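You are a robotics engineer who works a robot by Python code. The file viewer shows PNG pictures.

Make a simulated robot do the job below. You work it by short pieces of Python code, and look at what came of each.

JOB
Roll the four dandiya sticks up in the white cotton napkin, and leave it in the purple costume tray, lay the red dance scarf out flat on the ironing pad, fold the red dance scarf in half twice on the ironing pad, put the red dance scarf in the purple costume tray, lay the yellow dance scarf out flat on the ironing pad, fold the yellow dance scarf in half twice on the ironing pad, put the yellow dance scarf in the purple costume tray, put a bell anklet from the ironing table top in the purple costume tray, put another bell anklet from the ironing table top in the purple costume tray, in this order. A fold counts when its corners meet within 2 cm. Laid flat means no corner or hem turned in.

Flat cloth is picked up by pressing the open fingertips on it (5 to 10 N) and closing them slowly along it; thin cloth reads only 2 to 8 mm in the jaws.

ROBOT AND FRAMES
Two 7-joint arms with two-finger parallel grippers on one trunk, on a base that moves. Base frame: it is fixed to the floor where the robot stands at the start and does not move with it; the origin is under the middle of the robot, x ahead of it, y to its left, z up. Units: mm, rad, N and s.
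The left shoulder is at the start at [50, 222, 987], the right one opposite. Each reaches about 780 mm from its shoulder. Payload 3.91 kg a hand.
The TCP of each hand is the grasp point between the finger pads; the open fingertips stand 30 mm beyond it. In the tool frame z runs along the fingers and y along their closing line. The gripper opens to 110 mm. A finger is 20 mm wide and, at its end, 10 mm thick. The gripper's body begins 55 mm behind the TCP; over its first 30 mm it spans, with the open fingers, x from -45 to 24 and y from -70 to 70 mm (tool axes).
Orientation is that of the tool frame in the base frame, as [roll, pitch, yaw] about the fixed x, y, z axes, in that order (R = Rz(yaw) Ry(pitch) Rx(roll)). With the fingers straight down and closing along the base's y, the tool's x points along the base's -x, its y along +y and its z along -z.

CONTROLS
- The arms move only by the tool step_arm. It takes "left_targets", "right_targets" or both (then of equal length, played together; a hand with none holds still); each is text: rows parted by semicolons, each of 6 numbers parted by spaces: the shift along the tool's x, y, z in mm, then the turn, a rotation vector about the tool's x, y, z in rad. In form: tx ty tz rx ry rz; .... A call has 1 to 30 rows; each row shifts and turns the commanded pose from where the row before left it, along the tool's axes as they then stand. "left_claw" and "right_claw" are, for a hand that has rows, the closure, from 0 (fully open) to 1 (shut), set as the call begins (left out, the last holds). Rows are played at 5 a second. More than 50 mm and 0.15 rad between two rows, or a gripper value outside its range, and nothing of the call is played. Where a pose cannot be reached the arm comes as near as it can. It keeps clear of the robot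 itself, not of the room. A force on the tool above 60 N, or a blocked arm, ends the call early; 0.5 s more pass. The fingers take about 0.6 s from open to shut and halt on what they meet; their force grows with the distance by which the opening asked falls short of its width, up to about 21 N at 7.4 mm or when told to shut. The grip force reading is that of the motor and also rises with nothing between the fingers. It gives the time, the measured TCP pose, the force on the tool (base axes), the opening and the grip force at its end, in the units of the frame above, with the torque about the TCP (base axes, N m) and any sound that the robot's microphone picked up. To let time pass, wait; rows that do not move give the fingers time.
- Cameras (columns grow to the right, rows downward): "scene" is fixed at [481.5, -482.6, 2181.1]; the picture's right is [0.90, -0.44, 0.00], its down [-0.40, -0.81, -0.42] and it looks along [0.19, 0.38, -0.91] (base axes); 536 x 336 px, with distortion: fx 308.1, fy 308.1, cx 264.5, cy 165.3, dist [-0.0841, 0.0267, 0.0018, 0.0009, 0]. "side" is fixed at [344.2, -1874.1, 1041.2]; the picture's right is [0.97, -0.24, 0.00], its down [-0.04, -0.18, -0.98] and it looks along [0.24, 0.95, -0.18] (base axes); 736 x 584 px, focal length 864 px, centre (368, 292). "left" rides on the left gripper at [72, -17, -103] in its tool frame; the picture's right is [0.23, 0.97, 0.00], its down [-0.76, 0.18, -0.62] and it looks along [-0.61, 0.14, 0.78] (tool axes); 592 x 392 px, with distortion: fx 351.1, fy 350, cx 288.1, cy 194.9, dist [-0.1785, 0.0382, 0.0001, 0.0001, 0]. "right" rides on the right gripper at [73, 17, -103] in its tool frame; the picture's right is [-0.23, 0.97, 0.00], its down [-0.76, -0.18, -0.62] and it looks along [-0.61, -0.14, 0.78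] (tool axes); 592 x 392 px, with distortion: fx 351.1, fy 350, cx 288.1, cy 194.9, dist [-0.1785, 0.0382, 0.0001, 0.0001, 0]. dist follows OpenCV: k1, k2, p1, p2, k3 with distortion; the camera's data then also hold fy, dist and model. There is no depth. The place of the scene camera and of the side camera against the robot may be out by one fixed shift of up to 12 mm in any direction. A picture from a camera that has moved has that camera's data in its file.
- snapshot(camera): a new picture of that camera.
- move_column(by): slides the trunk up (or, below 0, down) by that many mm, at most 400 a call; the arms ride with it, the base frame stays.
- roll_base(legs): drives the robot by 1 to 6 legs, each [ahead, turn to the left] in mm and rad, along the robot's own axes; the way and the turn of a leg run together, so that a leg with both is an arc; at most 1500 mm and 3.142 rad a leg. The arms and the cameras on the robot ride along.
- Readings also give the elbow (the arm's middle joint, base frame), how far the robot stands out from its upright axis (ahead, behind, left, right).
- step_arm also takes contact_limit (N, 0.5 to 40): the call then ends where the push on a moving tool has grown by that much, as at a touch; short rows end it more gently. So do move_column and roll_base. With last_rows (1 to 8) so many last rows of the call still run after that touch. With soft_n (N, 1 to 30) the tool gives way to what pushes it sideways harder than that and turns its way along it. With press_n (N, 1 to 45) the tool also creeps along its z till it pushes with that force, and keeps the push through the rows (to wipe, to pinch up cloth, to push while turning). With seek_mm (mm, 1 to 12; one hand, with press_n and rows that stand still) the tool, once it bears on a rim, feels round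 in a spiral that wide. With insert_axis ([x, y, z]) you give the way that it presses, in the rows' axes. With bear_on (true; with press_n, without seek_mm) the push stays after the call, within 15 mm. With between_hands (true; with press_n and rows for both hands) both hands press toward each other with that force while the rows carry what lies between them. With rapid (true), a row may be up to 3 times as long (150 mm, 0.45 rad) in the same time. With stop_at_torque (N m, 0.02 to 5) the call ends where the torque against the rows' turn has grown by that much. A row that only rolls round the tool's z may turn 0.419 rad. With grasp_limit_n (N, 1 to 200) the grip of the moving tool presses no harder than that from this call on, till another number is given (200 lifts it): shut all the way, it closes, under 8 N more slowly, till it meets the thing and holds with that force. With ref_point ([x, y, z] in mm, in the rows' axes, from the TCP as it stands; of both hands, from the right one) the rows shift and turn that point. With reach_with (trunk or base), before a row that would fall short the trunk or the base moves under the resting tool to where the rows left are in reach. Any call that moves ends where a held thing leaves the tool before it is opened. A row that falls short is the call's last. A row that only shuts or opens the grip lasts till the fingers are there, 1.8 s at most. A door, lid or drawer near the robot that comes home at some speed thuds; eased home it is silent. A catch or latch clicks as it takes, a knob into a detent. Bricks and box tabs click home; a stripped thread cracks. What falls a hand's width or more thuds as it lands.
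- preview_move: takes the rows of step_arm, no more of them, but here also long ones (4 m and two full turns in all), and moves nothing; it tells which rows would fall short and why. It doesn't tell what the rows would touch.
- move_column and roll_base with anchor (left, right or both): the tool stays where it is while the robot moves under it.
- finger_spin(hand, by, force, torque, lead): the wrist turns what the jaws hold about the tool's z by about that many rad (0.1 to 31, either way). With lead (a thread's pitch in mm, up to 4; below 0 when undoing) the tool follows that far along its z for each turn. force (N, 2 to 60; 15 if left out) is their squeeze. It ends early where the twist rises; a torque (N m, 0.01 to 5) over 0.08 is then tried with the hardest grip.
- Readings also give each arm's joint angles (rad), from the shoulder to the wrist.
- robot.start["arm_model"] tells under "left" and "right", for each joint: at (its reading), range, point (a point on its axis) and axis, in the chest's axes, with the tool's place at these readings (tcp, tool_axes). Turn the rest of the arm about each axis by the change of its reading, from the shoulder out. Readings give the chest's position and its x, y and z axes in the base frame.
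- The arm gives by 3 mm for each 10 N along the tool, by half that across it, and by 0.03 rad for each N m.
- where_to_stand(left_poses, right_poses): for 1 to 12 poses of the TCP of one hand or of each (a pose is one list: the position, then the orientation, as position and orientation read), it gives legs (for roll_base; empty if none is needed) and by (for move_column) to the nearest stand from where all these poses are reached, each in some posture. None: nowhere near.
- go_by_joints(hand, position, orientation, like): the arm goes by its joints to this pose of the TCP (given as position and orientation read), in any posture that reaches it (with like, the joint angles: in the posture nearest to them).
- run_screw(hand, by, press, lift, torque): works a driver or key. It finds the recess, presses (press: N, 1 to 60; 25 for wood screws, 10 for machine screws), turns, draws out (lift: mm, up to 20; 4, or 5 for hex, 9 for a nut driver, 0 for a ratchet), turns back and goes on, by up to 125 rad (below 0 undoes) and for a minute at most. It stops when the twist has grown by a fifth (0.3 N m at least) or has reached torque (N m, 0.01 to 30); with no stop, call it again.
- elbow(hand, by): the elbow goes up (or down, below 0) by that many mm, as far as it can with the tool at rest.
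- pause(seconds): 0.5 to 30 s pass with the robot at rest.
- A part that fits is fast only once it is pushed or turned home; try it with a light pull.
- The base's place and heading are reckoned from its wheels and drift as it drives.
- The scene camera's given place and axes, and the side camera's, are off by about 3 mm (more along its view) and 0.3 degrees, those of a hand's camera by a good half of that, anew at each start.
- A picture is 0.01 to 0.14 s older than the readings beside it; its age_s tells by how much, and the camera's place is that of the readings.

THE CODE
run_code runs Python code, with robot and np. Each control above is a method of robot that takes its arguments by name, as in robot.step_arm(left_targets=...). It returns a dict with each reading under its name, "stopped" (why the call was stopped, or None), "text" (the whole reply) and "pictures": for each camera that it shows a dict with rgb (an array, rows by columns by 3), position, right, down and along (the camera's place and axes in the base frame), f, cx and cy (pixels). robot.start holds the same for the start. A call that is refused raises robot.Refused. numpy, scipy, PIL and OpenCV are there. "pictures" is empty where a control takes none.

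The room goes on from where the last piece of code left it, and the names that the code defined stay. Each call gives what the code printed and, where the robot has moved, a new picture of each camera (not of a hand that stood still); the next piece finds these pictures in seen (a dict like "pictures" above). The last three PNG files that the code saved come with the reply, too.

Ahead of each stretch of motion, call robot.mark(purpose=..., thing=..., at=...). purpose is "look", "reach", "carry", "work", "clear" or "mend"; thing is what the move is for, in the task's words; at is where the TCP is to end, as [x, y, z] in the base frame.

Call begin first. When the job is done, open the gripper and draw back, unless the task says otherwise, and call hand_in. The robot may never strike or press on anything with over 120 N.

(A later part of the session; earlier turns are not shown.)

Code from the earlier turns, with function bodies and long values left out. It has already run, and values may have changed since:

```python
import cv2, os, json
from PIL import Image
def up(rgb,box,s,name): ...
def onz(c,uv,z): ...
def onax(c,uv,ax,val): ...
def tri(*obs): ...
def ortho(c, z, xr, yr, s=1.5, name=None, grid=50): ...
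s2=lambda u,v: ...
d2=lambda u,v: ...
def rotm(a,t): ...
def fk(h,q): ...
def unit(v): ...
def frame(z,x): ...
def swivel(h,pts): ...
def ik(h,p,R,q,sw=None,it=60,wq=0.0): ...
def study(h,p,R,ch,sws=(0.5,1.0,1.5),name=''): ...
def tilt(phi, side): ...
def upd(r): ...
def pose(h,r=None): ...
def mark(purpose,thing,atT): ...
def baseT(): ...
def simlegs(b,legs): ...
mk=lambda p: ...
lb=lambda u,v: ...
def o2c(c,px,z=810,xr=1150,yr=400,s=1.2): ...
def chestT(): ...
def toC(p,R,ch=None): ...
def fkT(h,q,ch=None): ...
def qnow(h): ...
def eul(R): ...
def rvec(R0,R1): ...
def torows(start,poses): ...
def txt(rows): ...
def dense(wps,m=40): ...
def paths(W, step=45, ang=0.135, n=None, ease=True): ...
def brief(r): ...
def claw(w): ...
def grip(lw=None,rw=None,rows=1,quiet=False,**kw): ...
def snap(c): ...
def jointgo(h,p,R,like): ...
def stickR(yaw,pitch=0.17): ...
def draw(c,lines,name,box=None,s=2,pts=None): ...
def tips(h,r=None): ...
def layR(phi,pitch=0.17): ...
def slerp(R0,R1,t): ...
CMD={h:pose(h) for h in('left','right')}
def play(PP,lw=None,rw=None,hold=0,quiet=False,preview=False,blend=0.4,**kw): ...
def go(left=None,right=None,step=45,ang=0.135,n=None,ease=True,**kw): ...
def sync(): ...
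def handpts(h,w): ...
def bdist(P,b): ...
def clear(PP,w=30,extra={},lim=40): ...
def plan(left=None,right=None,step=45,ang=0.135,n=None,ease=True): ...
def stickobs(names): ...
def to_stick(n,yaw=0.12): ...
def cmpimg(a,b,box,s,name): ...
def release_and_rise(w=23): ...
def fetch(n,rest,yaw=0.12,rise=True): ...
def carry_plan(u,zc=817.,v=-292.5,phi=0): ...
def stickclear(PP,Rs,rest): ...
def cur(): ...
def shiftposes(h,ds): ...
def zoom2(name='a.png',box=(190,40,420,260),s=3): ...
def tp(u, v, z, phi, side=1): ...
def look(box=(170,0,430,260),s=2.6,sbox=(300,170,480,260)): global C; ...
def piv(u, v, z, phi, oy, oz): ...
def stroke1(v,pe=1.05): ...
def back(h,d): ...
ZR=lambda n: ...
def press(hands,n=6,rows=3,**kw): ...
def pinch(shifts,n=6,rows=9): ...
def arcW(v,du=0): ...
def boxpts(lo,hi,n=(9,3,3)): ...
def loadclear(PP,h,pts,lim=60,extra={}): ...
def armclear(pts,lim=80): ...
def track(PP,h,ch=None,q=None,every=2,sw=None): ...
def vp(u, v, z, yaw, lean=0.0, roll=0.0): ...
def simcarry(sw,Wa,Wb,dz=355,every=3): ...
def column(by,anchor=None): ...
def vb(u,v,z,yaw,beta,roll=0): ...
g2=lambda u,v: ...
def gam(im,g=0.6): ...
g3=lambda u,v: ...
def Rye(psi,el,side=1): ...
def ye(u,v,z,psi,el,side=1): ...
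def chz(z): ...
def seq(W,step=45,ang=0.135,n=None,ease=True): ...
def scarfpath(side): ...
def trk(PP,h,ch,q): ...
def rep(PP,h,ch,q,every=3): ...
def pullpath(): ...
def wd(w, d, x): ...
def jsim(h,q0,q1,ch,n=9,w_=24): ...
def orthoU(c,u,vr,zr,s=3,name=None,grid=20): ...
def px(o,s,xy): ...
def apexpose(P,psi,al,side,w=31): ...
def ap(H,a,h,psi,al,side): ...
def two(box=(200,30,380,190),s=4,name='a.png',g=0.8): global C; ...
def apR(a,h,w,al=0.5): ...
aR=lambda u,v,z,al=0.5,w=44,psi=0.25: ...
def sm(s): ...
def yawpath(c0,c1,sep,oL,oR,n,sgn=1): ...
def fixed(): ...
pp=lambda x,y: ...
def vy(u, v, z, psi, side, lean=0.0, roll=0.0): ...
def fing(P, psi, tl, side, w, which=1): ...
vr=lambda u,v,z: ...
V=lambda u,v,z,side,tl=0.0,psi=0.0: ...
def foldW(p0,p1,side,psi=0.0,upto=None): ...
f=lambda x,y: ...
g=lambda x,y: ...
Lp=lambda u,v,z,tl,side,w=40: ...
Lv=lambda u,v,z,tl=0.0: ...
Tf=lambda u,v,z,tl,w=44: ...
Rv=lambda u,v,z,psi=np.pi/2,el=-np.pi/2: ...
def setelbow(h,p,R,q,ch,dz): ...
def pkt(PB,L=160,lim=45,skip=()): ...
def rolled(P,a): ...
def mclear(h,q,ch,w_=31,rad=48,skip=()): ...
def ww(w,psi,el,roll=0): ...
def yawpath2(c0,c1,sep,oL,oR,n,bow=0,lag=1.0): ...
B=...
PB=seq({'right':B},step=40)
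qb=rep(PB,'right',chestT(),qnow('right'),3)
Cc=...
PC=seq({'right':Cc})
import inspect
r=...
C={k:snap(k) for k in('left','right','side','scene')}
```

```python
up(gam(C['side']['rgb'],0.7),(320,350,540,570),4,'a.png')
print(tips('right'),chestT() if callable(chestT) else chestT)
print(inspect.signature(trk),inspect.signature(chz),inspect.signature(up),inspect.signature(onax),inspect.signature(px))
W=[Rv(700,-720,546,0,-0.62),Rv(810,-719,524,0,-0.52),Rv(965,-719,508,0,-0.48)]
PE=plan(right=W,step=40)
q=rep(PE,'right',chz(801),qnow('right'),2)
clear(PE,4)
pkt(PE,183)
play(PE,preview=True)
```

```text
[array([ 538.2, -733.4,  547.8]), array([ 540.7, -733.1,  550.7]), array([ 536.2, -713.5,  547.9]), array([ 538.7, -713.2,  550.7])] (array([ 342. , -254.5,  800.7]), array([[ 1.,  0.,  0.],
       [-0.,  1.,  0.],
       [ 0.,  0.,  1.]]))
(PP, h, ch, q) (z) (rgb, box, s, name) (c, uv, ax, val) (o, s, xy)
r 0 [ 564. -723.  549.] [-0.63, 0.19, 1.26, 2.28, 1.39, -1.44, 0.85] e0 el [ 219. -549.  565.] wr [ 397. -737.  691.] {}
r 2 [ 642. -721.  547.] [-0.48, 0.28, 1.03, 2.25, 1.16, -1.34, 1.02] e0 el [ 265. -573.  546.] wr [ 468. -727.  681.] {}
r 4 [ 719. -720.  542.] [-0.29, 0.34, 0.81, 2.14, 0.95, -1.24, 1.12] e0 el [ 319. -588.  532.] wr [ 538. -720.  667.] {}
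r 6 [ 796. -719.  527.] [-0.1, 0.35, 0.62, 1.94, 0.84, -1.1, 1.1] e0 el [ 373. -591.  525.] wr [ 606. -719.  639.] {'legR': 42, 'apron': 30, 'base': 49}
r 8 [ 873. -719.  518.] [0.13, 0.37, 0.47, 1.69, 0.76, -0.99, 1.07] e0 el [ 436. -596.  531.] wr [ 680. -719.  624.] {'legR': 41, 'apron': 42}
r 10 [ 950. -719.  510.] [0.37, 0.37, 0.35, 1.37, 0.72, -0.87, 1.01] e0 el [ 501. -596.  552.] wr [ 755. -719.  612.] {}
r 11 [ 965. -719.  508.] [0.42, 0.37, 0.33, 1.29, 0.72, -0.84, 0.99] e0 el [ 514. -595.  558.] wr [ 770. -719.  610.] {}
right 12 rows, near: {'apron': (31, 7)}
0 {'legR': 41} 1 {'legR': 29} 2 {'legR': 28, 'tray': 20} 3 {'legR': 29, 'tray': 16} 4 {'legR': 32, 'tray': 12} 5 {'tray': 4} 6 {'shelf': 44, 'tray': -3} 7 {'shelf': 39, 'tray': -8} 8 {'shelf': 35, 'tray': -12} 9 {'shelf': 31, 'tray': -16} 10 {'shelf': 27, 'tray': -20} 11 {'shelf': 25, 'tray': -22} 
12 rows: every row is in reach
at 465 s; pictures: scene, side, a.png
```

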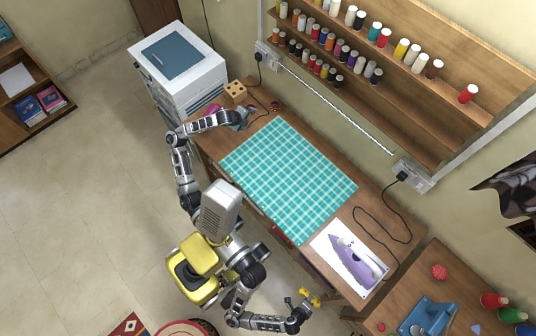

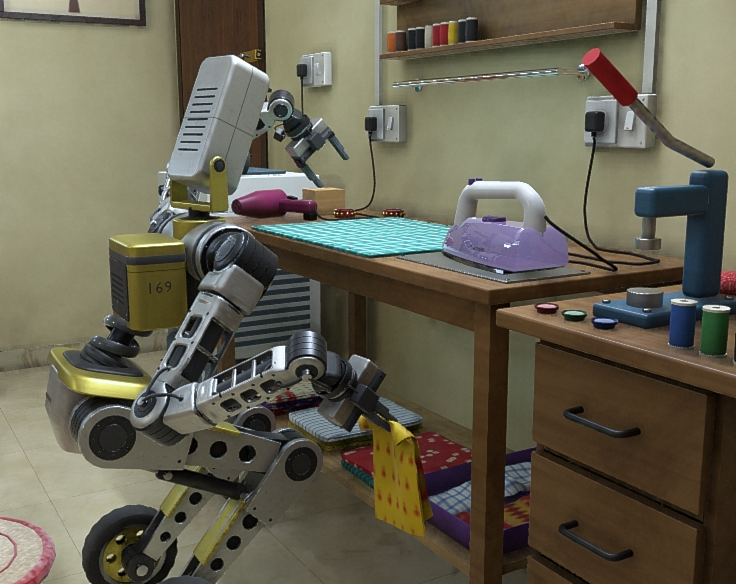

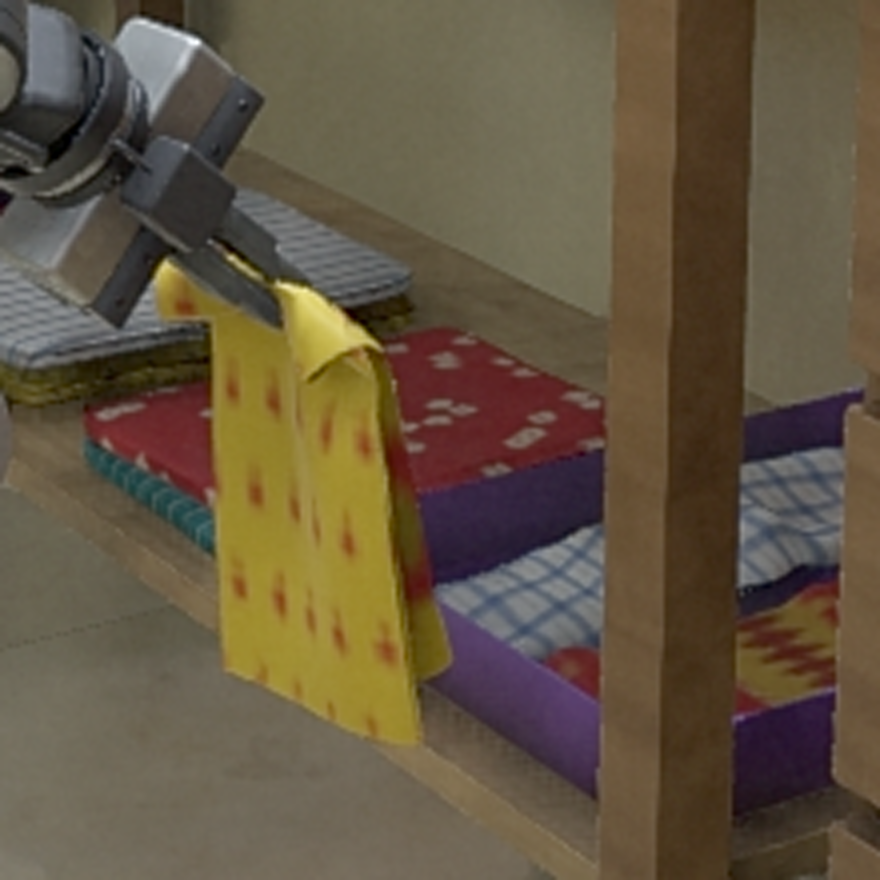

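```python
c=C['side']
for nm,xy,v in [('botR',(420,743),-788),('botL',(228,668),-660),('topR',(450,668),-788),('ridge',(283,283),-735),('fold',(305,380),-785),('fold2',(382,345),-785)]:
    print(nm,onax(c,px((320,350),4,xy),1,v))
```

```text
botR [ 560.5 -788.   376.6]
botL [ 544.3 -660.   362. ]
topR [ 575.1 -788.   406.5]
ridge [ 525.2 -735.   567.6]
fold [ 504.5 -785.   545.5]
fold2 [ 541.3 -785.   553.4]
at 465 s; pictures: none, as the robot has not moved
```

```python
W=[Rv(700,-720,548,0,-0.62),Rv(810,-719,526,0,-0.52),Rv(958,-719,508,0,-0.48)]
PE=plan(right=W,step=34)
clear(PE,4)
r=play(PE,rw=0)
C={k:snap(k) for k in('left','right','side','scene')}
up(gam(C['side']['rgb'],0.6),(400,350,620,570),4,'a.png')
Image.fromarray(gam(C['right']['rgb'],0.6)).save('b.png')
```

```text
right 14 rows, near: {'apron': (32, 9)}
t=468.4 stop=None
 l p[829.3  50.5 949.2] z[0.66, 0.03, -0.75] x[-0.05, 1.0, -0.0] F[1.3 0.  0.6] w91.6 g0.0 q[2.46, 1.0, -1.75, 1.64, 1.62, -1.56, -0.88] el[517.8 202.3 938. ]
 r p[ 932.1 -719.4  522.7] z[0.89, 0.0, -0.46] x[-0.0, 1.0, 0.0] F[-2.1 -0.1  1.7] w3.8 g4.5 q[0.4, 0.37, 0.35, 1.32, 0.71, -0.86, 0.99] el[ 509.2 -594.1  555. ]
 chest z 801 right joints allow a turn about the tool's z of: [3.665, -6.283]
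at 469 s; pictures: scene, right, side, a.png, b.png
```

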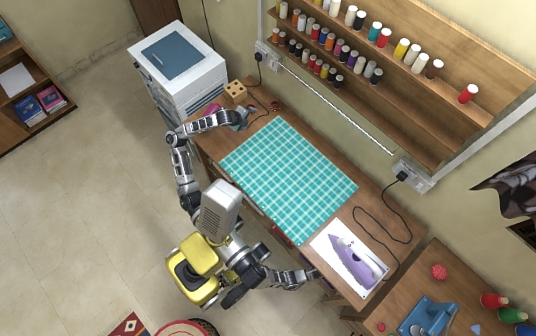

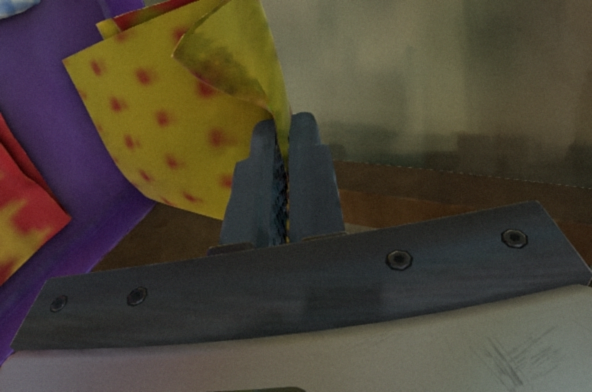

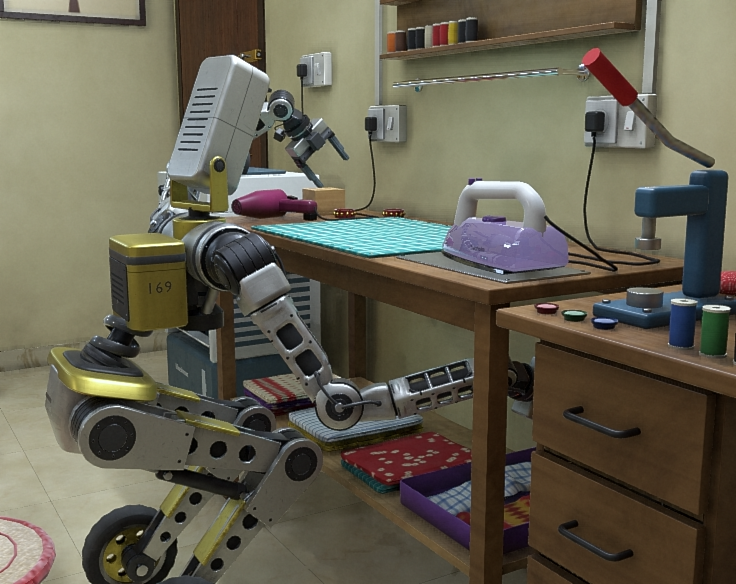

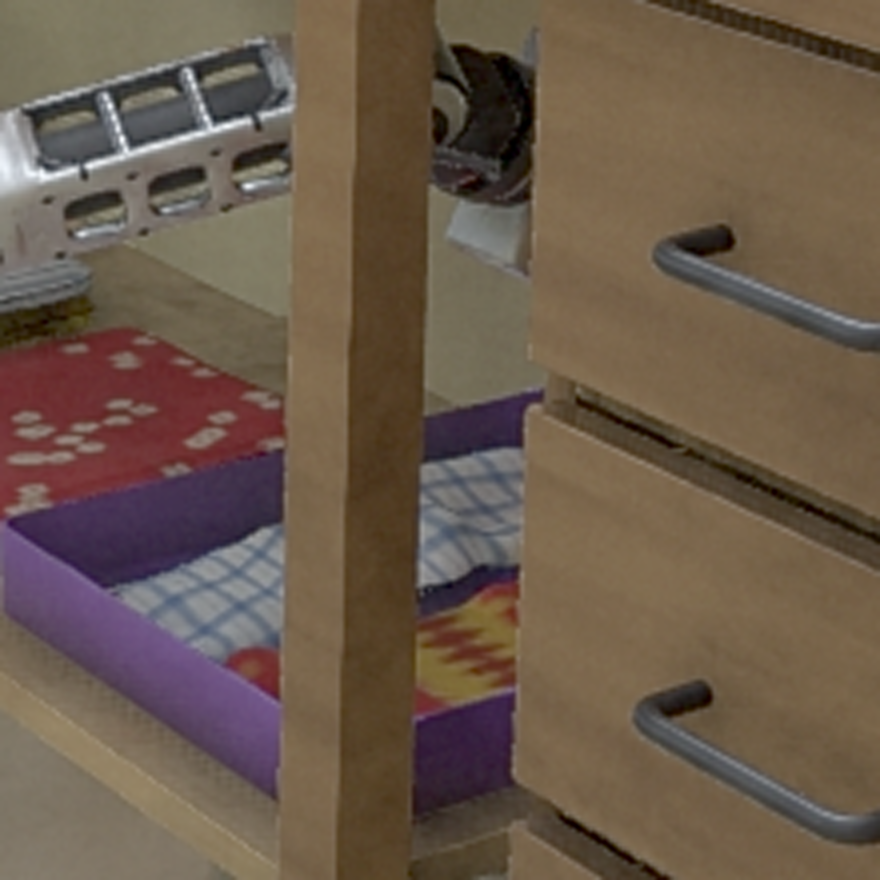

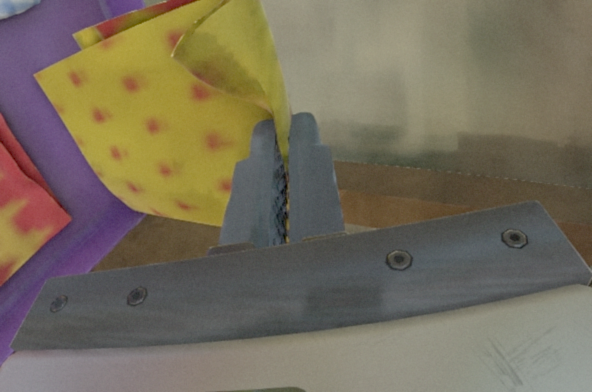

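```python
c=snap('right');Image.fromarray(gam(c['rgb'],0.6)).save('b.png')
C['right']=c
for nm,uv,z in [('botL a',(33,75),325),('botL b',(62,60),325),('red corner',(72,220),312),('red2',(0,113),312)]:
    print(nm,onz(c,uv,z))
W=[Rv(941,-719,484,0,-0.53),Rv(918,-719,460,0,-0.6),Rv(848,-719,390,0,-0.95),Rv(800,-718,342,0,-1.28),Rv(778,-718,320,0,-1.45)]
PL=plan(right=W,step=22,ang=0.09)
q=rep(PL,'right',chz(801),qnow('right'),2)
clear(PL,4)
play(PL,preview=True)
```

```text
botL a [ 952.2 -672.5  325. ]
botL b [ 976.7 -672.8  325. ]
red corner [ 920.7 -781.8  312. ]
red2 [ 923.2 -684.7  312. ]
r 0 [ 950. -719.  497.] [0.38, 0.37, 0.35, 1.34, 0.71, -0.86, 0.99] e0 el [ 502. -594.  552.] wr [ 757. -719.  603.] {}
r 2 [ 921. -719.  464.] [0.3, 0.37, 0.36, 1.38, 0.69, -0.91, 1.02] e0 el [ 482. -593.  543.] wr [ 739. -719.  586.] {}
r 4 [ 889. -719.  431.] [0.25, 0.38, 0.35, 1.41, 0.62, -1.02, 1.09] e0 el [ 468. -598.  540.] wr [ 728. -719.  580.] {}
r 6 [ 856. -719.  398.] [0.21, 0.4, 0.33, 1.41, 0.57, -1.14, 1.14] e0 el [ 459. -602.  540.] wr [ 721. -719.  572.] {}
r 8 [ 830. -719.  371.] [0.22, 0.43, 0.29, 1.38, 0.52, -1.25, 1.18] e0 el [ 460. -608.  543.] wr [ 725. -718.  565.] {}
r 10 [ 805. -718.  347.] [0.24, 0.45, 0.24, 1.31, 0.47, -1.36, 1.21] e0 el [ 466. -612.  547.] wr [ 735. -718.  555.] {}
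r 12 [ 782. -718.  324.] [0.29, 0.46, 0.18, 1.2, 0.43, -1.45, 1.23] e0 el [ 479. -615.  553.] wr [ 748. -718.  542.] {}
r 13 [ 778. -718.  320.] [0.31, 0.46, 0.17, 1.18, 0.42, -1.47, 1.23] e0 el [ 482. -615.  554.] wr [ 751. -718.  538.] {}
right 14 rows, near: {'tray': (-23, 12), 'shelf': (20, 13)}
14 rows: every row is in reach
at 472 s; pictures: scene, side, b.png
```

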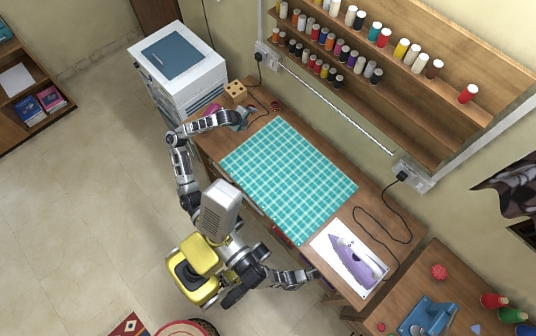

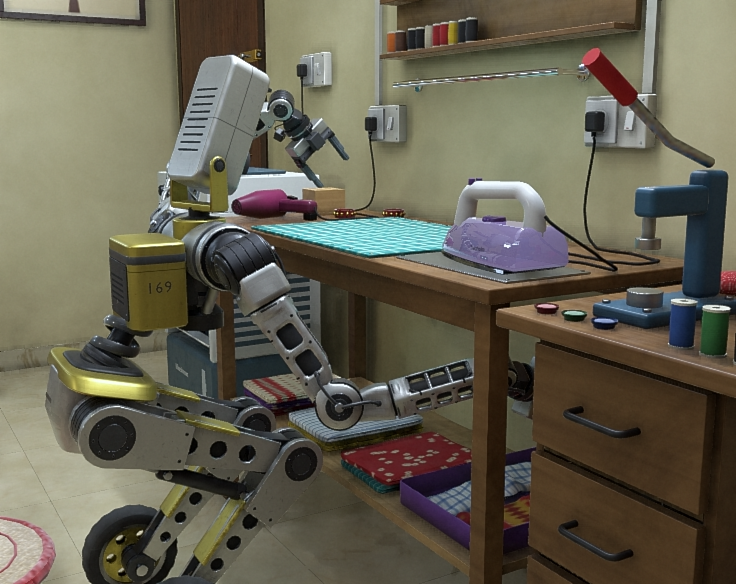

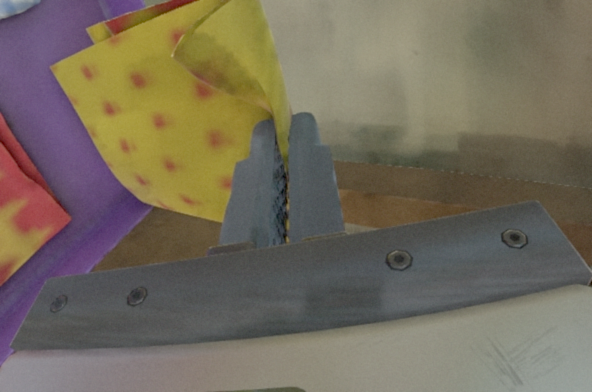

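```python
up(gam(c['rgb'],0.6),(0,0,300,300),3,'a.png')
for nm,uv in [('botL',(50,68)),('botR?',(140,203)),('mid',(95,145)),('topL',(86,27))]:
    print(nm,[onz(c,uv,z).round().tolist() for z in (315,325,335,345,360)])
print([onz(c,uv,345).round().tolist() for uv in [(150,205),(90,272),(25,345)]])
```

```text
botL [[970.0, -675.0, 315.0], [966.0, -674.0, 325.0], [961.0, -673.0, 335.0], [957.0, -672.0, 345.0], [950.0, -670.0, 360.0]]
botR? [[979.0, -813.0, 315.0], [974.0, -807.0, 325.0], [969.0, -801.0, 335.0], [964.0, -795.0, 345.0], [957.0, -785.0, 360.0]]
mid [[971.0, -743.0, 315.0], [966.0, -740.0, 325.0], [962.0, -736.0, 335.0], [957.0, -733.0, 345.0], [950.0, -727.0, 360.0]]
topL [[1013.0, -660.0, 315.0], [1006.0, -659.0, 325.0], [1000.0, -659.0, 335.0], [994.0, -658.0, 345.0], [985.0, -658.0, 360.0]]
[[971.0, -803.0, 345.0], [898.0, -807.0, 345.0], [831.0, -809.0, 345.0]]
at 472 s; pictures: a.png
```

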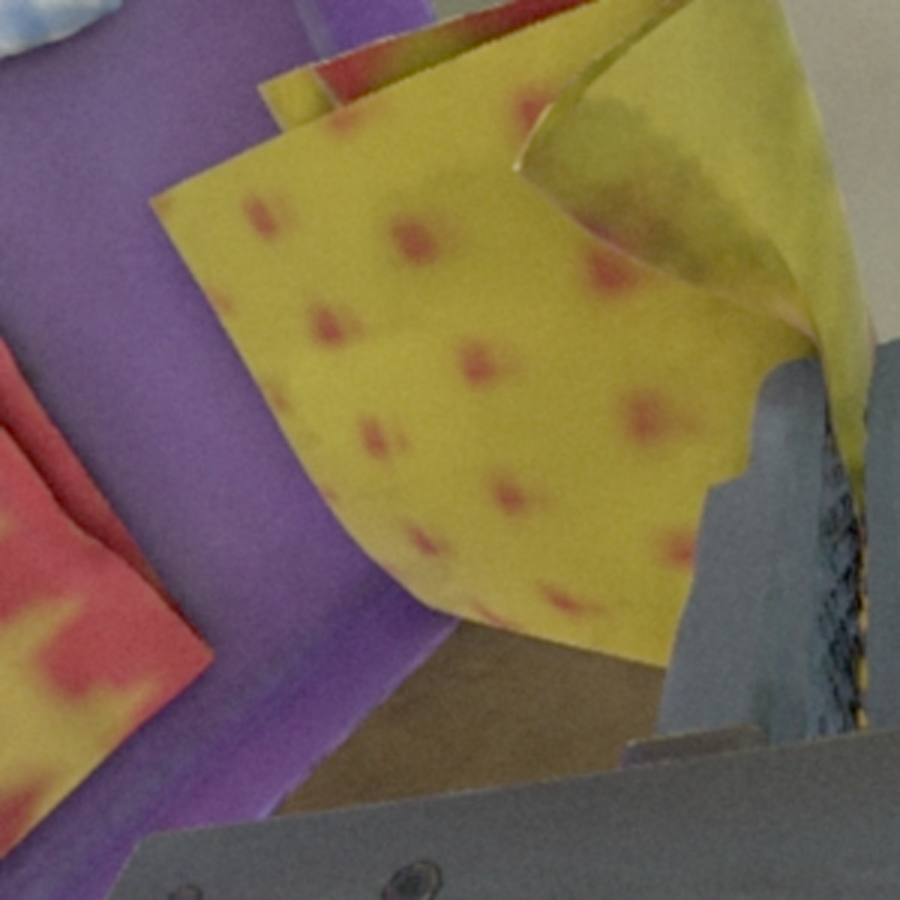

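```python
W=[Rv(952,-705,499,0,-0.5),Rv(942,-702,484,0,-0.53),Rv(919,-703,460,0,-0.6),Rv(848,-709,390,0,-0.95),Rv(800,-714,342,0,-1.28),Rv(779,-716,321,0,-1.45)]
PL=plan(right=W,step=18,ang=0.08)
print(len(PL['right']))
r=play(PL,rw=0)
C={k:snap(k) for k in('left','right','side','scene')}
up(gam(C['side']['rgb'],0.6),(360,380,560,580),4,'a.png')
Image.fromarray(gam(C['right']['rgb'],0.6)).save('b.png')
```

```text
16
t=475.8 stop=None
 l p[829.3  50.5 949.2] z[0.66, 0.03, -0.75] x[-0.05, 1.0, -0.0] F[ 1.2 -0.1  0.6] w91.6 g0.1 q[2.46, 1.0, -1.75, 1.64, 1.62, -1.56, -0.88] el[517.8 202.3 937. ]
 r p[ 775.6 -716.8  351.2] z[0.12, -0.0, -0.99] x[-0.0, 1.0, -0.0] F[-1.2  1.2 -0.9] w3.6 g4.7 q[0.31, 0.45, 0.18, 1.18, 0.4, -1.47, 1.22] el[ 482.9 -612.4  552. ]
 chest z 801 right joints allow a turn about the tool's z of: [2.618, -4.538]
at 476 s; pictures: scene, right, side, a.png, b.png
```

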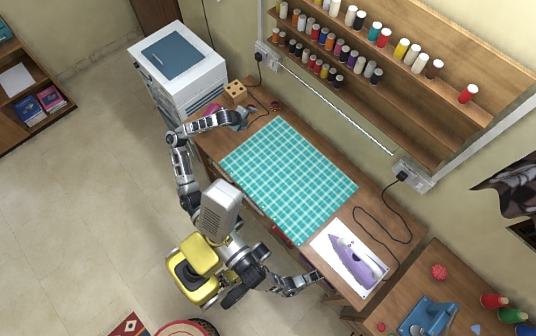

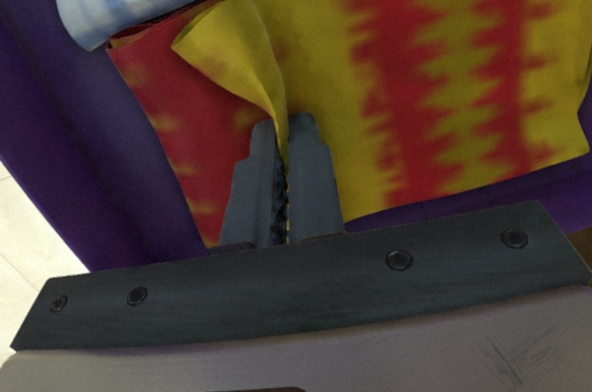

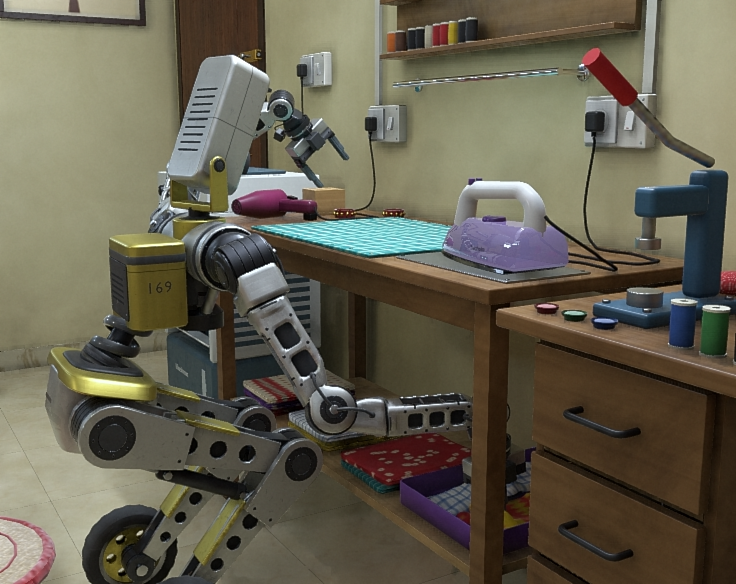

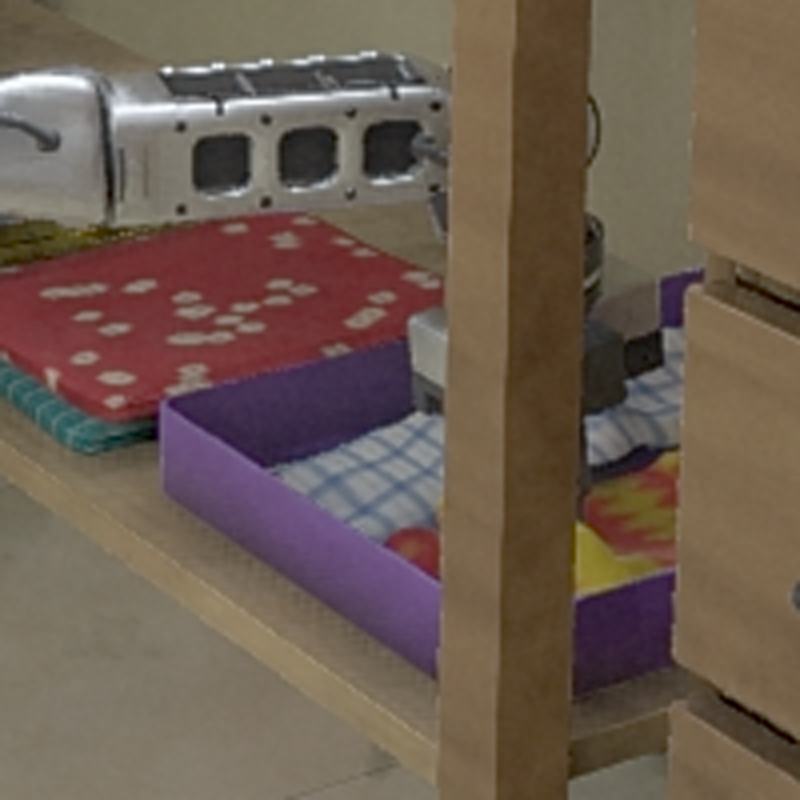

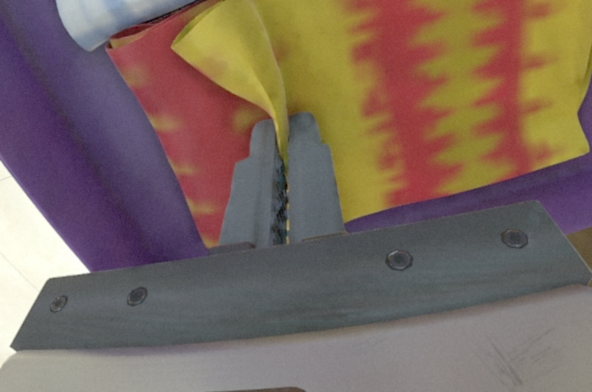

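```python
c=C['right']
cc=dict(c);cc['rgb']=gam(c['rgb'],0.6)
ortho(cc,314,(680,980),(-820,-620),3,'a.png',grid=25)
up(cc['rgb'],(100,0,400,260),3,'b.png')
for uv in [(590,152),(578,112),(172,45),(345,220)]:print(uv,onz(c,uv,314).round())
```

```text
(590, 152) [ 960. -781.  314.]
(578, 112) [ 941. -748.  314.]
(172, 45) [ 745. -668.  314.]
(345, 220) [ 798. -781.  314.]
at 476 s; pictures: a.png, b.png
```

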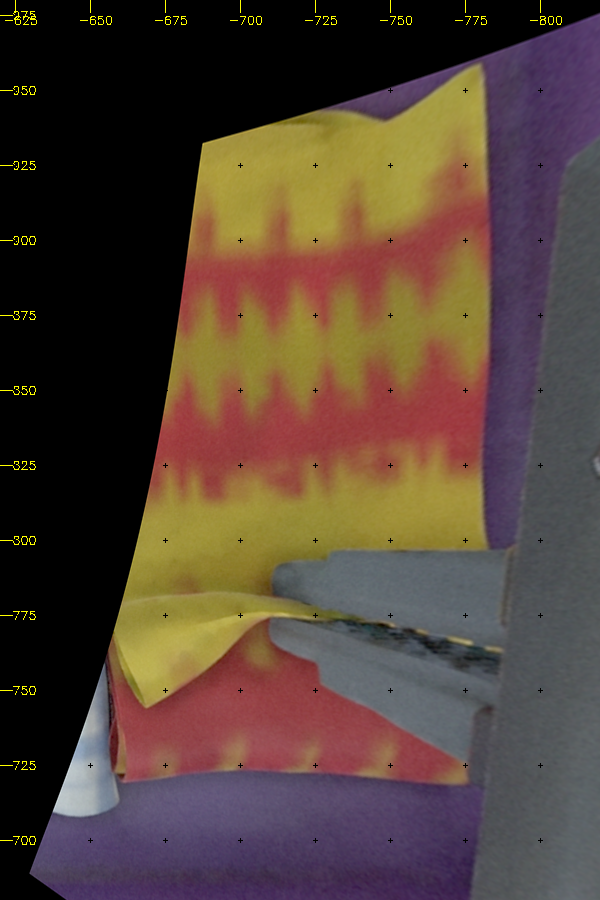

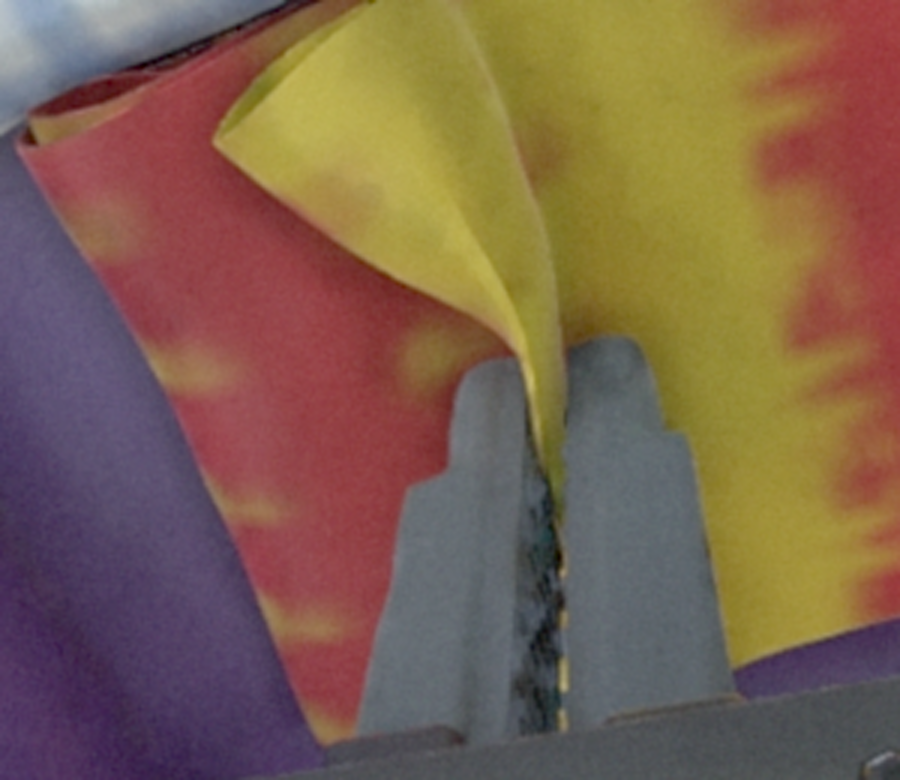

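```python
ims=[snap('right')['rgb'].astype(float) for i in range(6)]
m=np.mean(ims,0).astype(np.uint8)
g=gam(m,0.6)
cr=g[0:230,440:592].astype(float)
cr=np.clip((cr-cr.mean((0,1)))*2.0+cr.mean((0,1)),0,255).astype(np.uint8)
Image.fromarray(cv2.resize(cr,None,fx=4,fy=4,interpolation=cv2.INTER_CUBIC)).save('a.png')
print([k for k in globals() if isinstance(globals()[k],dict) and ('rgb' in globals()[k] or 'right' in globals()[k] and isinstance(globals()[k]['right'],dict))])
```

```text
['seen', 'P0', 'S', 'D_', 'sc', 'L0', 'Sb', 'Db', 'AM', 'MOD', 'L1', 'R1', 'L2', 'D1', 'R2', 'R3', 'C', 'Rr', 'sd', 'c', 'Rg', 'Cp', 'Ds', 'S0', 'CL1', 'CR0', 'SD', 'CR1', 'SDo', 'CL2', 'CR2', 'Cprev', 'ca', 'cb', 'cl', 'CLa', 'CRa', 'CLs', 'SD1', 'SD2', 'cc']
at 476 s; pictures: a.png
```

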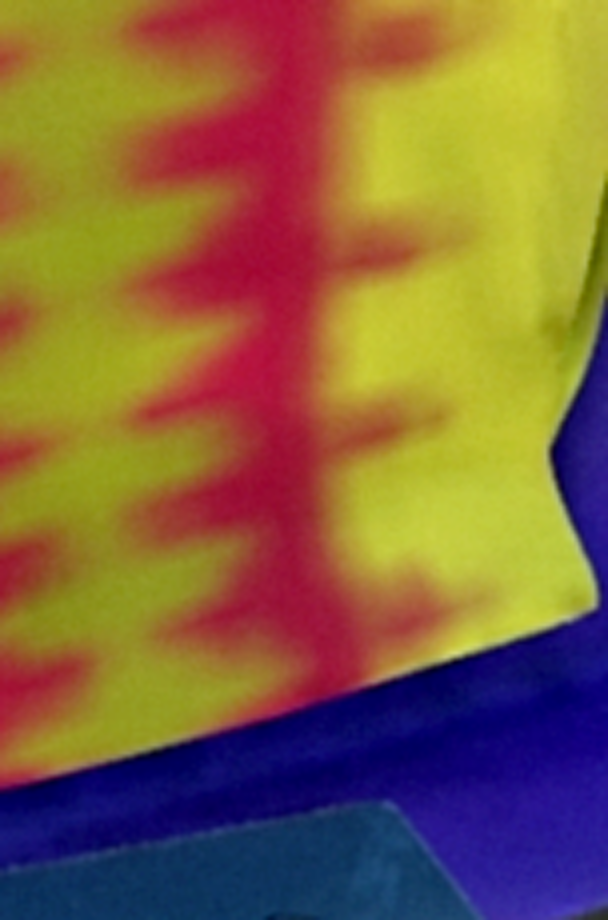

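```python
mark('clear','yellow dance scarf',(800,-712,425))
P1=plan(right=[Rv(777,-716,323,0,-1.47)],n=3)
W=[Rv(777,-716,323,0,-1.47),Rv(778,-716,362,0,-1.42),Rv(812,-712,398,0,-1.25)]
P2=seq({'right':W},step=22,ang=0.08)
PP={'right':P1['right']+P2['right']}
q=rep(PP,'right',chz(801),qnow('right'),2)
r=play(PP,rw=58)
C={k:snap(k) for k in('left','right','side','scene')}
c=C['right'];cc=dict(c);cc['rgb']=gam(c['rgb'],0.6)
Image.fromarray(cc['rgb']).save('b.png')
ortho(cc,316,(690,1010),(-820,-620),3,'a.png',grid=25)
```

```text
r 0 [ 778. -716.  322.] [0.31, 0.45, 0.18, 1.18, 0.4, -1.48, 1.23] e0 el [ 484. -612.  553.] wr [ 753. -716.  540.] {}
r 2 [ 777. -716.  323.] [0.32, 0.45, 0.18, 1.18, 0.39, -1.5, 1.23] e0 el [ 485. -613.  554.] wr [ 755. -716.  542.] {}
r 4 [ 778. -716.  358.] [0.28, 0.47, 0.21, 1.33, 0.42, -1.58, 1.25] e0 el [ 475. -617.  553.] wr [ 746. -716.  576.] {}
r 6 [ 806. -713.  391.] [0.28, 0.45, 0.25, 1.42, 0.45, -1.54, 1.25] e0 el [ 476. -615.  552.] wr [ 743. -713.  602.] {}
r 7 [ 812. -712.  398.] [0.28, 0.45, 0.26, 1.43, 0.45, -1.52, 1.25] e0 el [ 476. -614.  552.] wr [ 743. -712.  607.] {}
t=477.9 stop=None
 l p[829.3  50.5 949.2] z[0.66, 0.03, -0.75] x[-0.05, 1.0, -0.0] F[1.4 0.1 0.7] w91.6 g0.0 q[2.46, 1.0, -1.75, 1.64, 1.62, -1.56, -0.88] el[517.8 202.3 938. ]
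 r p[ 803.  -712.1  426.6] z[0.32, -0.0, -0.95] x[-0.0, 1.0, -0.0] F[-2.9 -0.1  0.3] w58.2 g0.1 q[0.29, 0.45, 0.26, 1.43, 0.44, -1.52, 1.25] el[ 477.3 -613.9  551. ]
 chest z 801 right joints allow a turn about the tool's z of: [1.92, -4.712]
at 478 s; pictures: scene, right, side, b.png, a.png
```

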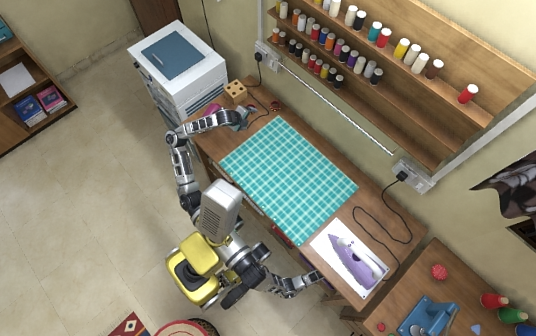

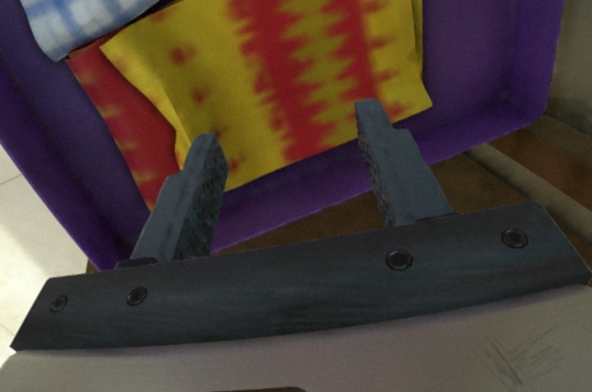

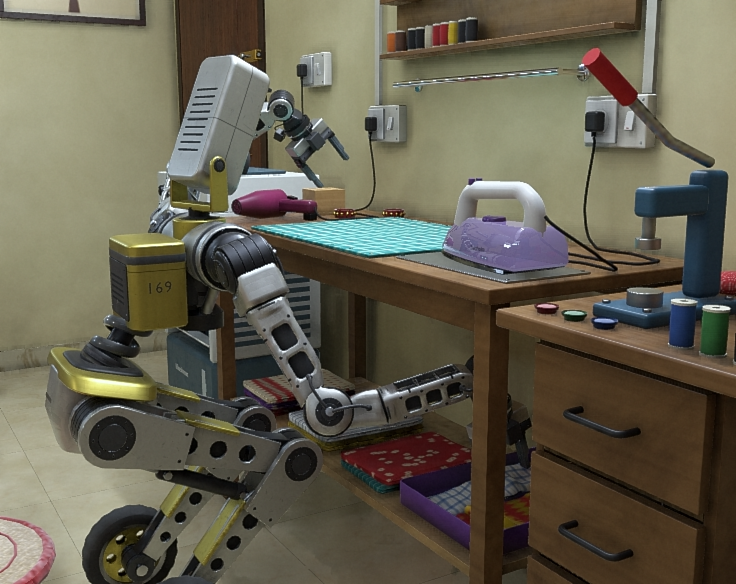

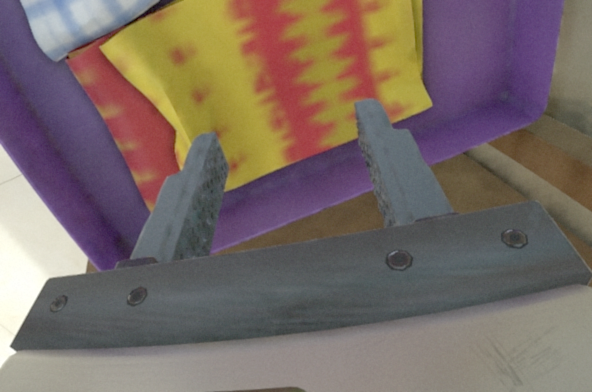

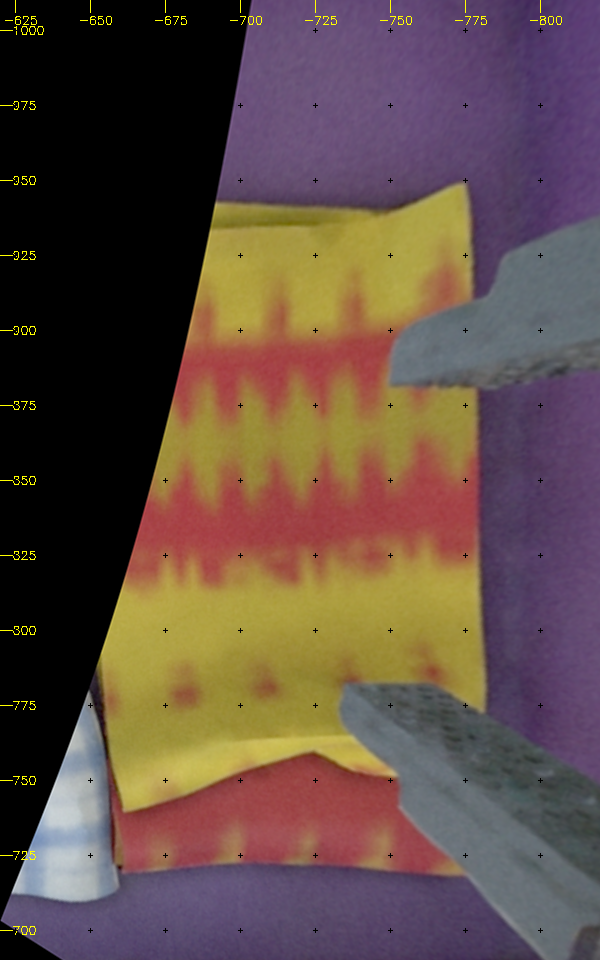

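```python
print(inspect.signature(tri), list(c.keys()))
ims=[snap('right')['rgb'].astype(float) for i in range(6)]
m2=np.mean(ims,0).astype(np.uint8);g2=gam(m2,0.6)
def enh(cr,k=1.8):
    cr=cr.astype(float);return np.clip((cr-cr.mean((0,1)))*k+cr.mean((0,1)),0,255).astype(np.uint8)
Image.fromarray(cv2.resize(enh(g2[0:140,340:460]),None,fx=7,fy=7,interpolation=cv2.INTER_CUBIC)).save('a.png')
Image.fromarray(cv2.resize(enh(g2[0:200,60:260],1.4),None,fx=5,fy=5,interpolation=cv2.INTER_CUBIC)).save('b.png')
print({k:c[k] for k in c if k!='rgb'})
```

```text
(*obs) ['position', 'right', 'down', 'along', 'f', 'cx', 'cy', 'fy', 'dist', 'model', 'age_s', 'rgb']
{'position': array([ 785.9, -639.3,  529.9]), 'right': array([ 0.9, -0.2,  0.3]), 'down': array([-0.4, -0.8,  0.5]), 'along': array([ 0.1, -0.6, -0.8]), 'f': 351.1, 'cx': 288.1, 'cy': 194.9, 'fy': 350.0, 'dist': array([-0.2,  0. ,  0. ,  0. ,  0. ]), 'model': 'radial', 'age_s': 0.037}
at 478 s; pictures: a.png, b.png
```

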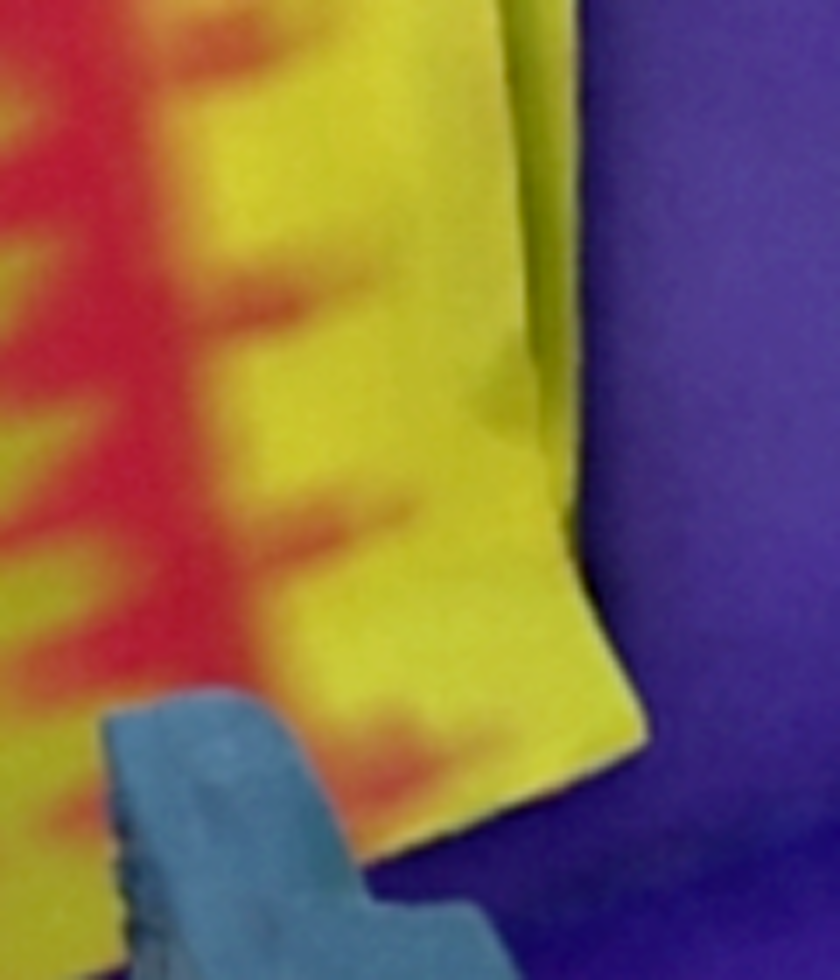

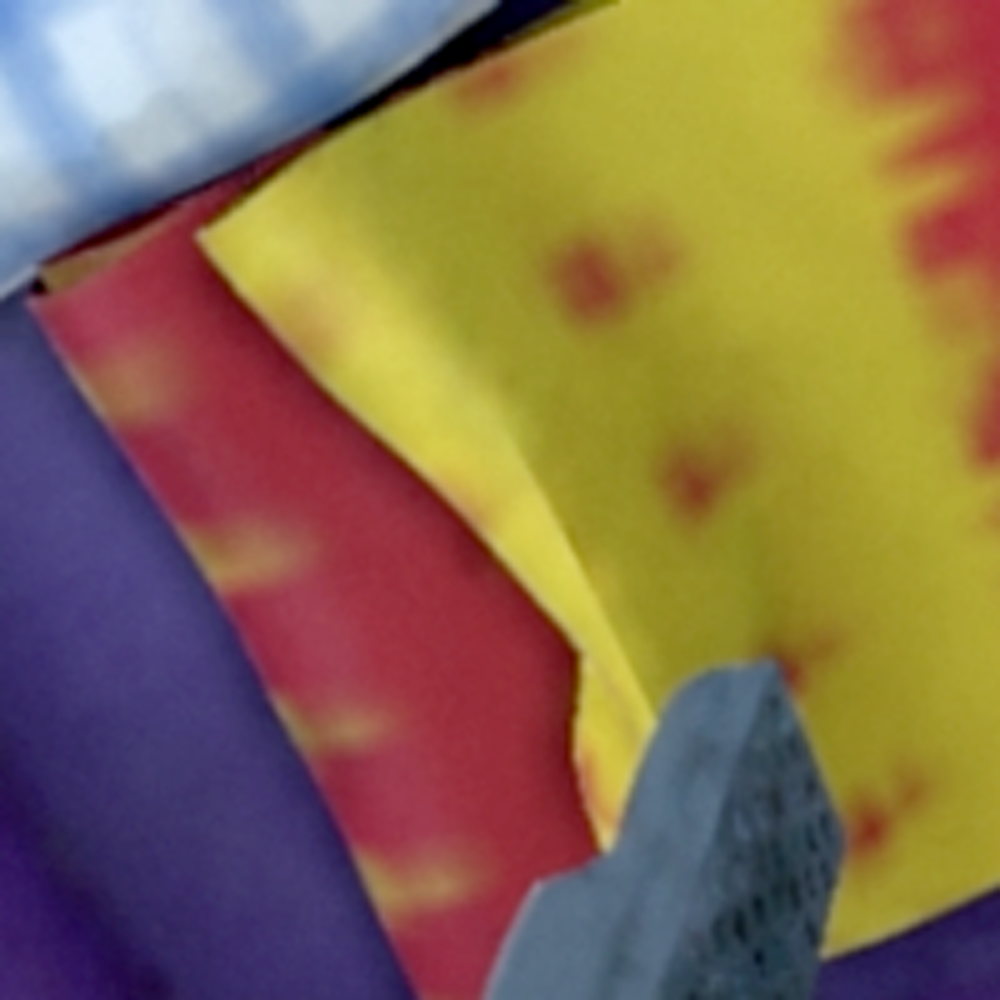

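```python
pn,Rn=pose('right')
def camat(p,R,ref=c,pr=pn,Rr_=Rn):
    D=R@Rr_.T;o=dict(ref)
    o['position']=np.array(p)+D@(ref['position']-pr)
    for k in('right','down','along'):o[k]=D@ref[k]
    return o
c0=camat([775.6,-716.8,351.2],Rye(0,-1.45,1));c0['rgb']=m
c1=dict(c);c1['rgb']=m2
A=lambda x,y:(440+x/4-0.375,y/4-0.375)
B=lambda x,y:(340+x/7-0.43,y/7-0.43)
for nm,a,b in[('corner',A(598,605),B(650,740)),('kink',A(551,455),B(575,560)),('spike3',A(372,432),B(300,540)),('spike2',A(378,250),B(268,310)),('spike1',A(398,42),B(225,45)),('smudge',A(552,328),B(505,395)),('red fold L',(106,48),(66,59))]:
    print(nm,tri((c0,a),(c1,b)))
```

```text
corner (array([ 942. , -767.8,  326.3]), [0.7, 0.7])
kink (array([ 945.6, -753.5,  308.1]), [0.6, 0.6])
spike3 (array([ 909., -740.,  311.]), [0.1, 0.1])
spike2 (array([ 912. , -717.6,  303.7]), [0.1, 0.1])
spike1 (array([ 908.8, -689.9,  306.7]), [0.1, 0.1])
smudge (array([ 932.7, -728.9,  314.9]), [0.9, 0.9])
red fold L (array([ 718.9, -660.9,  312.5]), [0.1, 0.1])
at 478 s; pictures: none, as the robot has not moved
```

```python
mark('work','yellow dance scarf',(785,-680,350))
W=[Rv(797,-676,388,0.28,-1.25)]
PP=plan(right=W,step=15,ang=0.08)
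q=rep(PP,'right',chz(801),qnow('right'),2)
r=play(PP,rw=58)
def avg(cam,n=5):
    cs=[snap(cam) for i in range(n)];o=dict(cs[-1]);o['rgb']=np.mean([x['rgb'].astype(float) for x in cs],0).astype(np.uint8);return o
c2=avg('right');cc=dict(c2);cc['rgb']=gam(c2['rgb'],0.6)
Image.fromarray(cv2.resize(cc['rgb'][0:260,0:520],None,fx=2,fy=2,interpolation=cv2.INTER_CUBIC)).save('b.png')
ortho(cc,312,(690,1010),(-820,-600),3,'a.png',grid=25)
```

```text
r 0 [ 810. -706.  396.] [0.27, 0.45, 0.26, 1.45, 0.47, -1.53, 1.22] e0 el [ 474. -613.  550.] wr [ 740. -709.  605.] {}
r 2 [ 802. -688.  391.] [0.23, 0.45, 0.24, 1.48, 0.52, -1.53, 1.12] e0 el [ 464. -614.  547.] wr [ 734. -701.  600.] {}
r 4 [ 797. -676.  388.] [0.21, 0.46, 0.22, 1.5, 0.56, -1.54, 1.05] e0 el [ 458. -615.  546.] wr [ 730. -695.  597.] {}
t=479.6 stop=None
 l p[829.3  50.5 949.2] z[0.66, 0.03, -0.75] x[-0.05, 1.0, -0.0] F[1.4 0.1 0.6] w91.6 g0.0 q[2.46, 1.0, -1.75, 1.64, 1.62, -1.56, -0.88] el[517.8 202.3 937. ]
 r p[ 788.1 -679.1  416.6] z[0.3, 0.09, -0.95] x[-0.28, 0.96, 0.0] F[-1.3 -0.3  0.1] w58.2 g0.1 q[0.21, 0.46, 0.22, 1.5, 0.56, -1.54, 1.04] el[ 458.3 -614.5  546. ]
 chest z 801 right joints allow a turn about the tool's z of: [1.92, -4.538]
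at 480 s; pictures: scene, right, side, b.png, a.png
```

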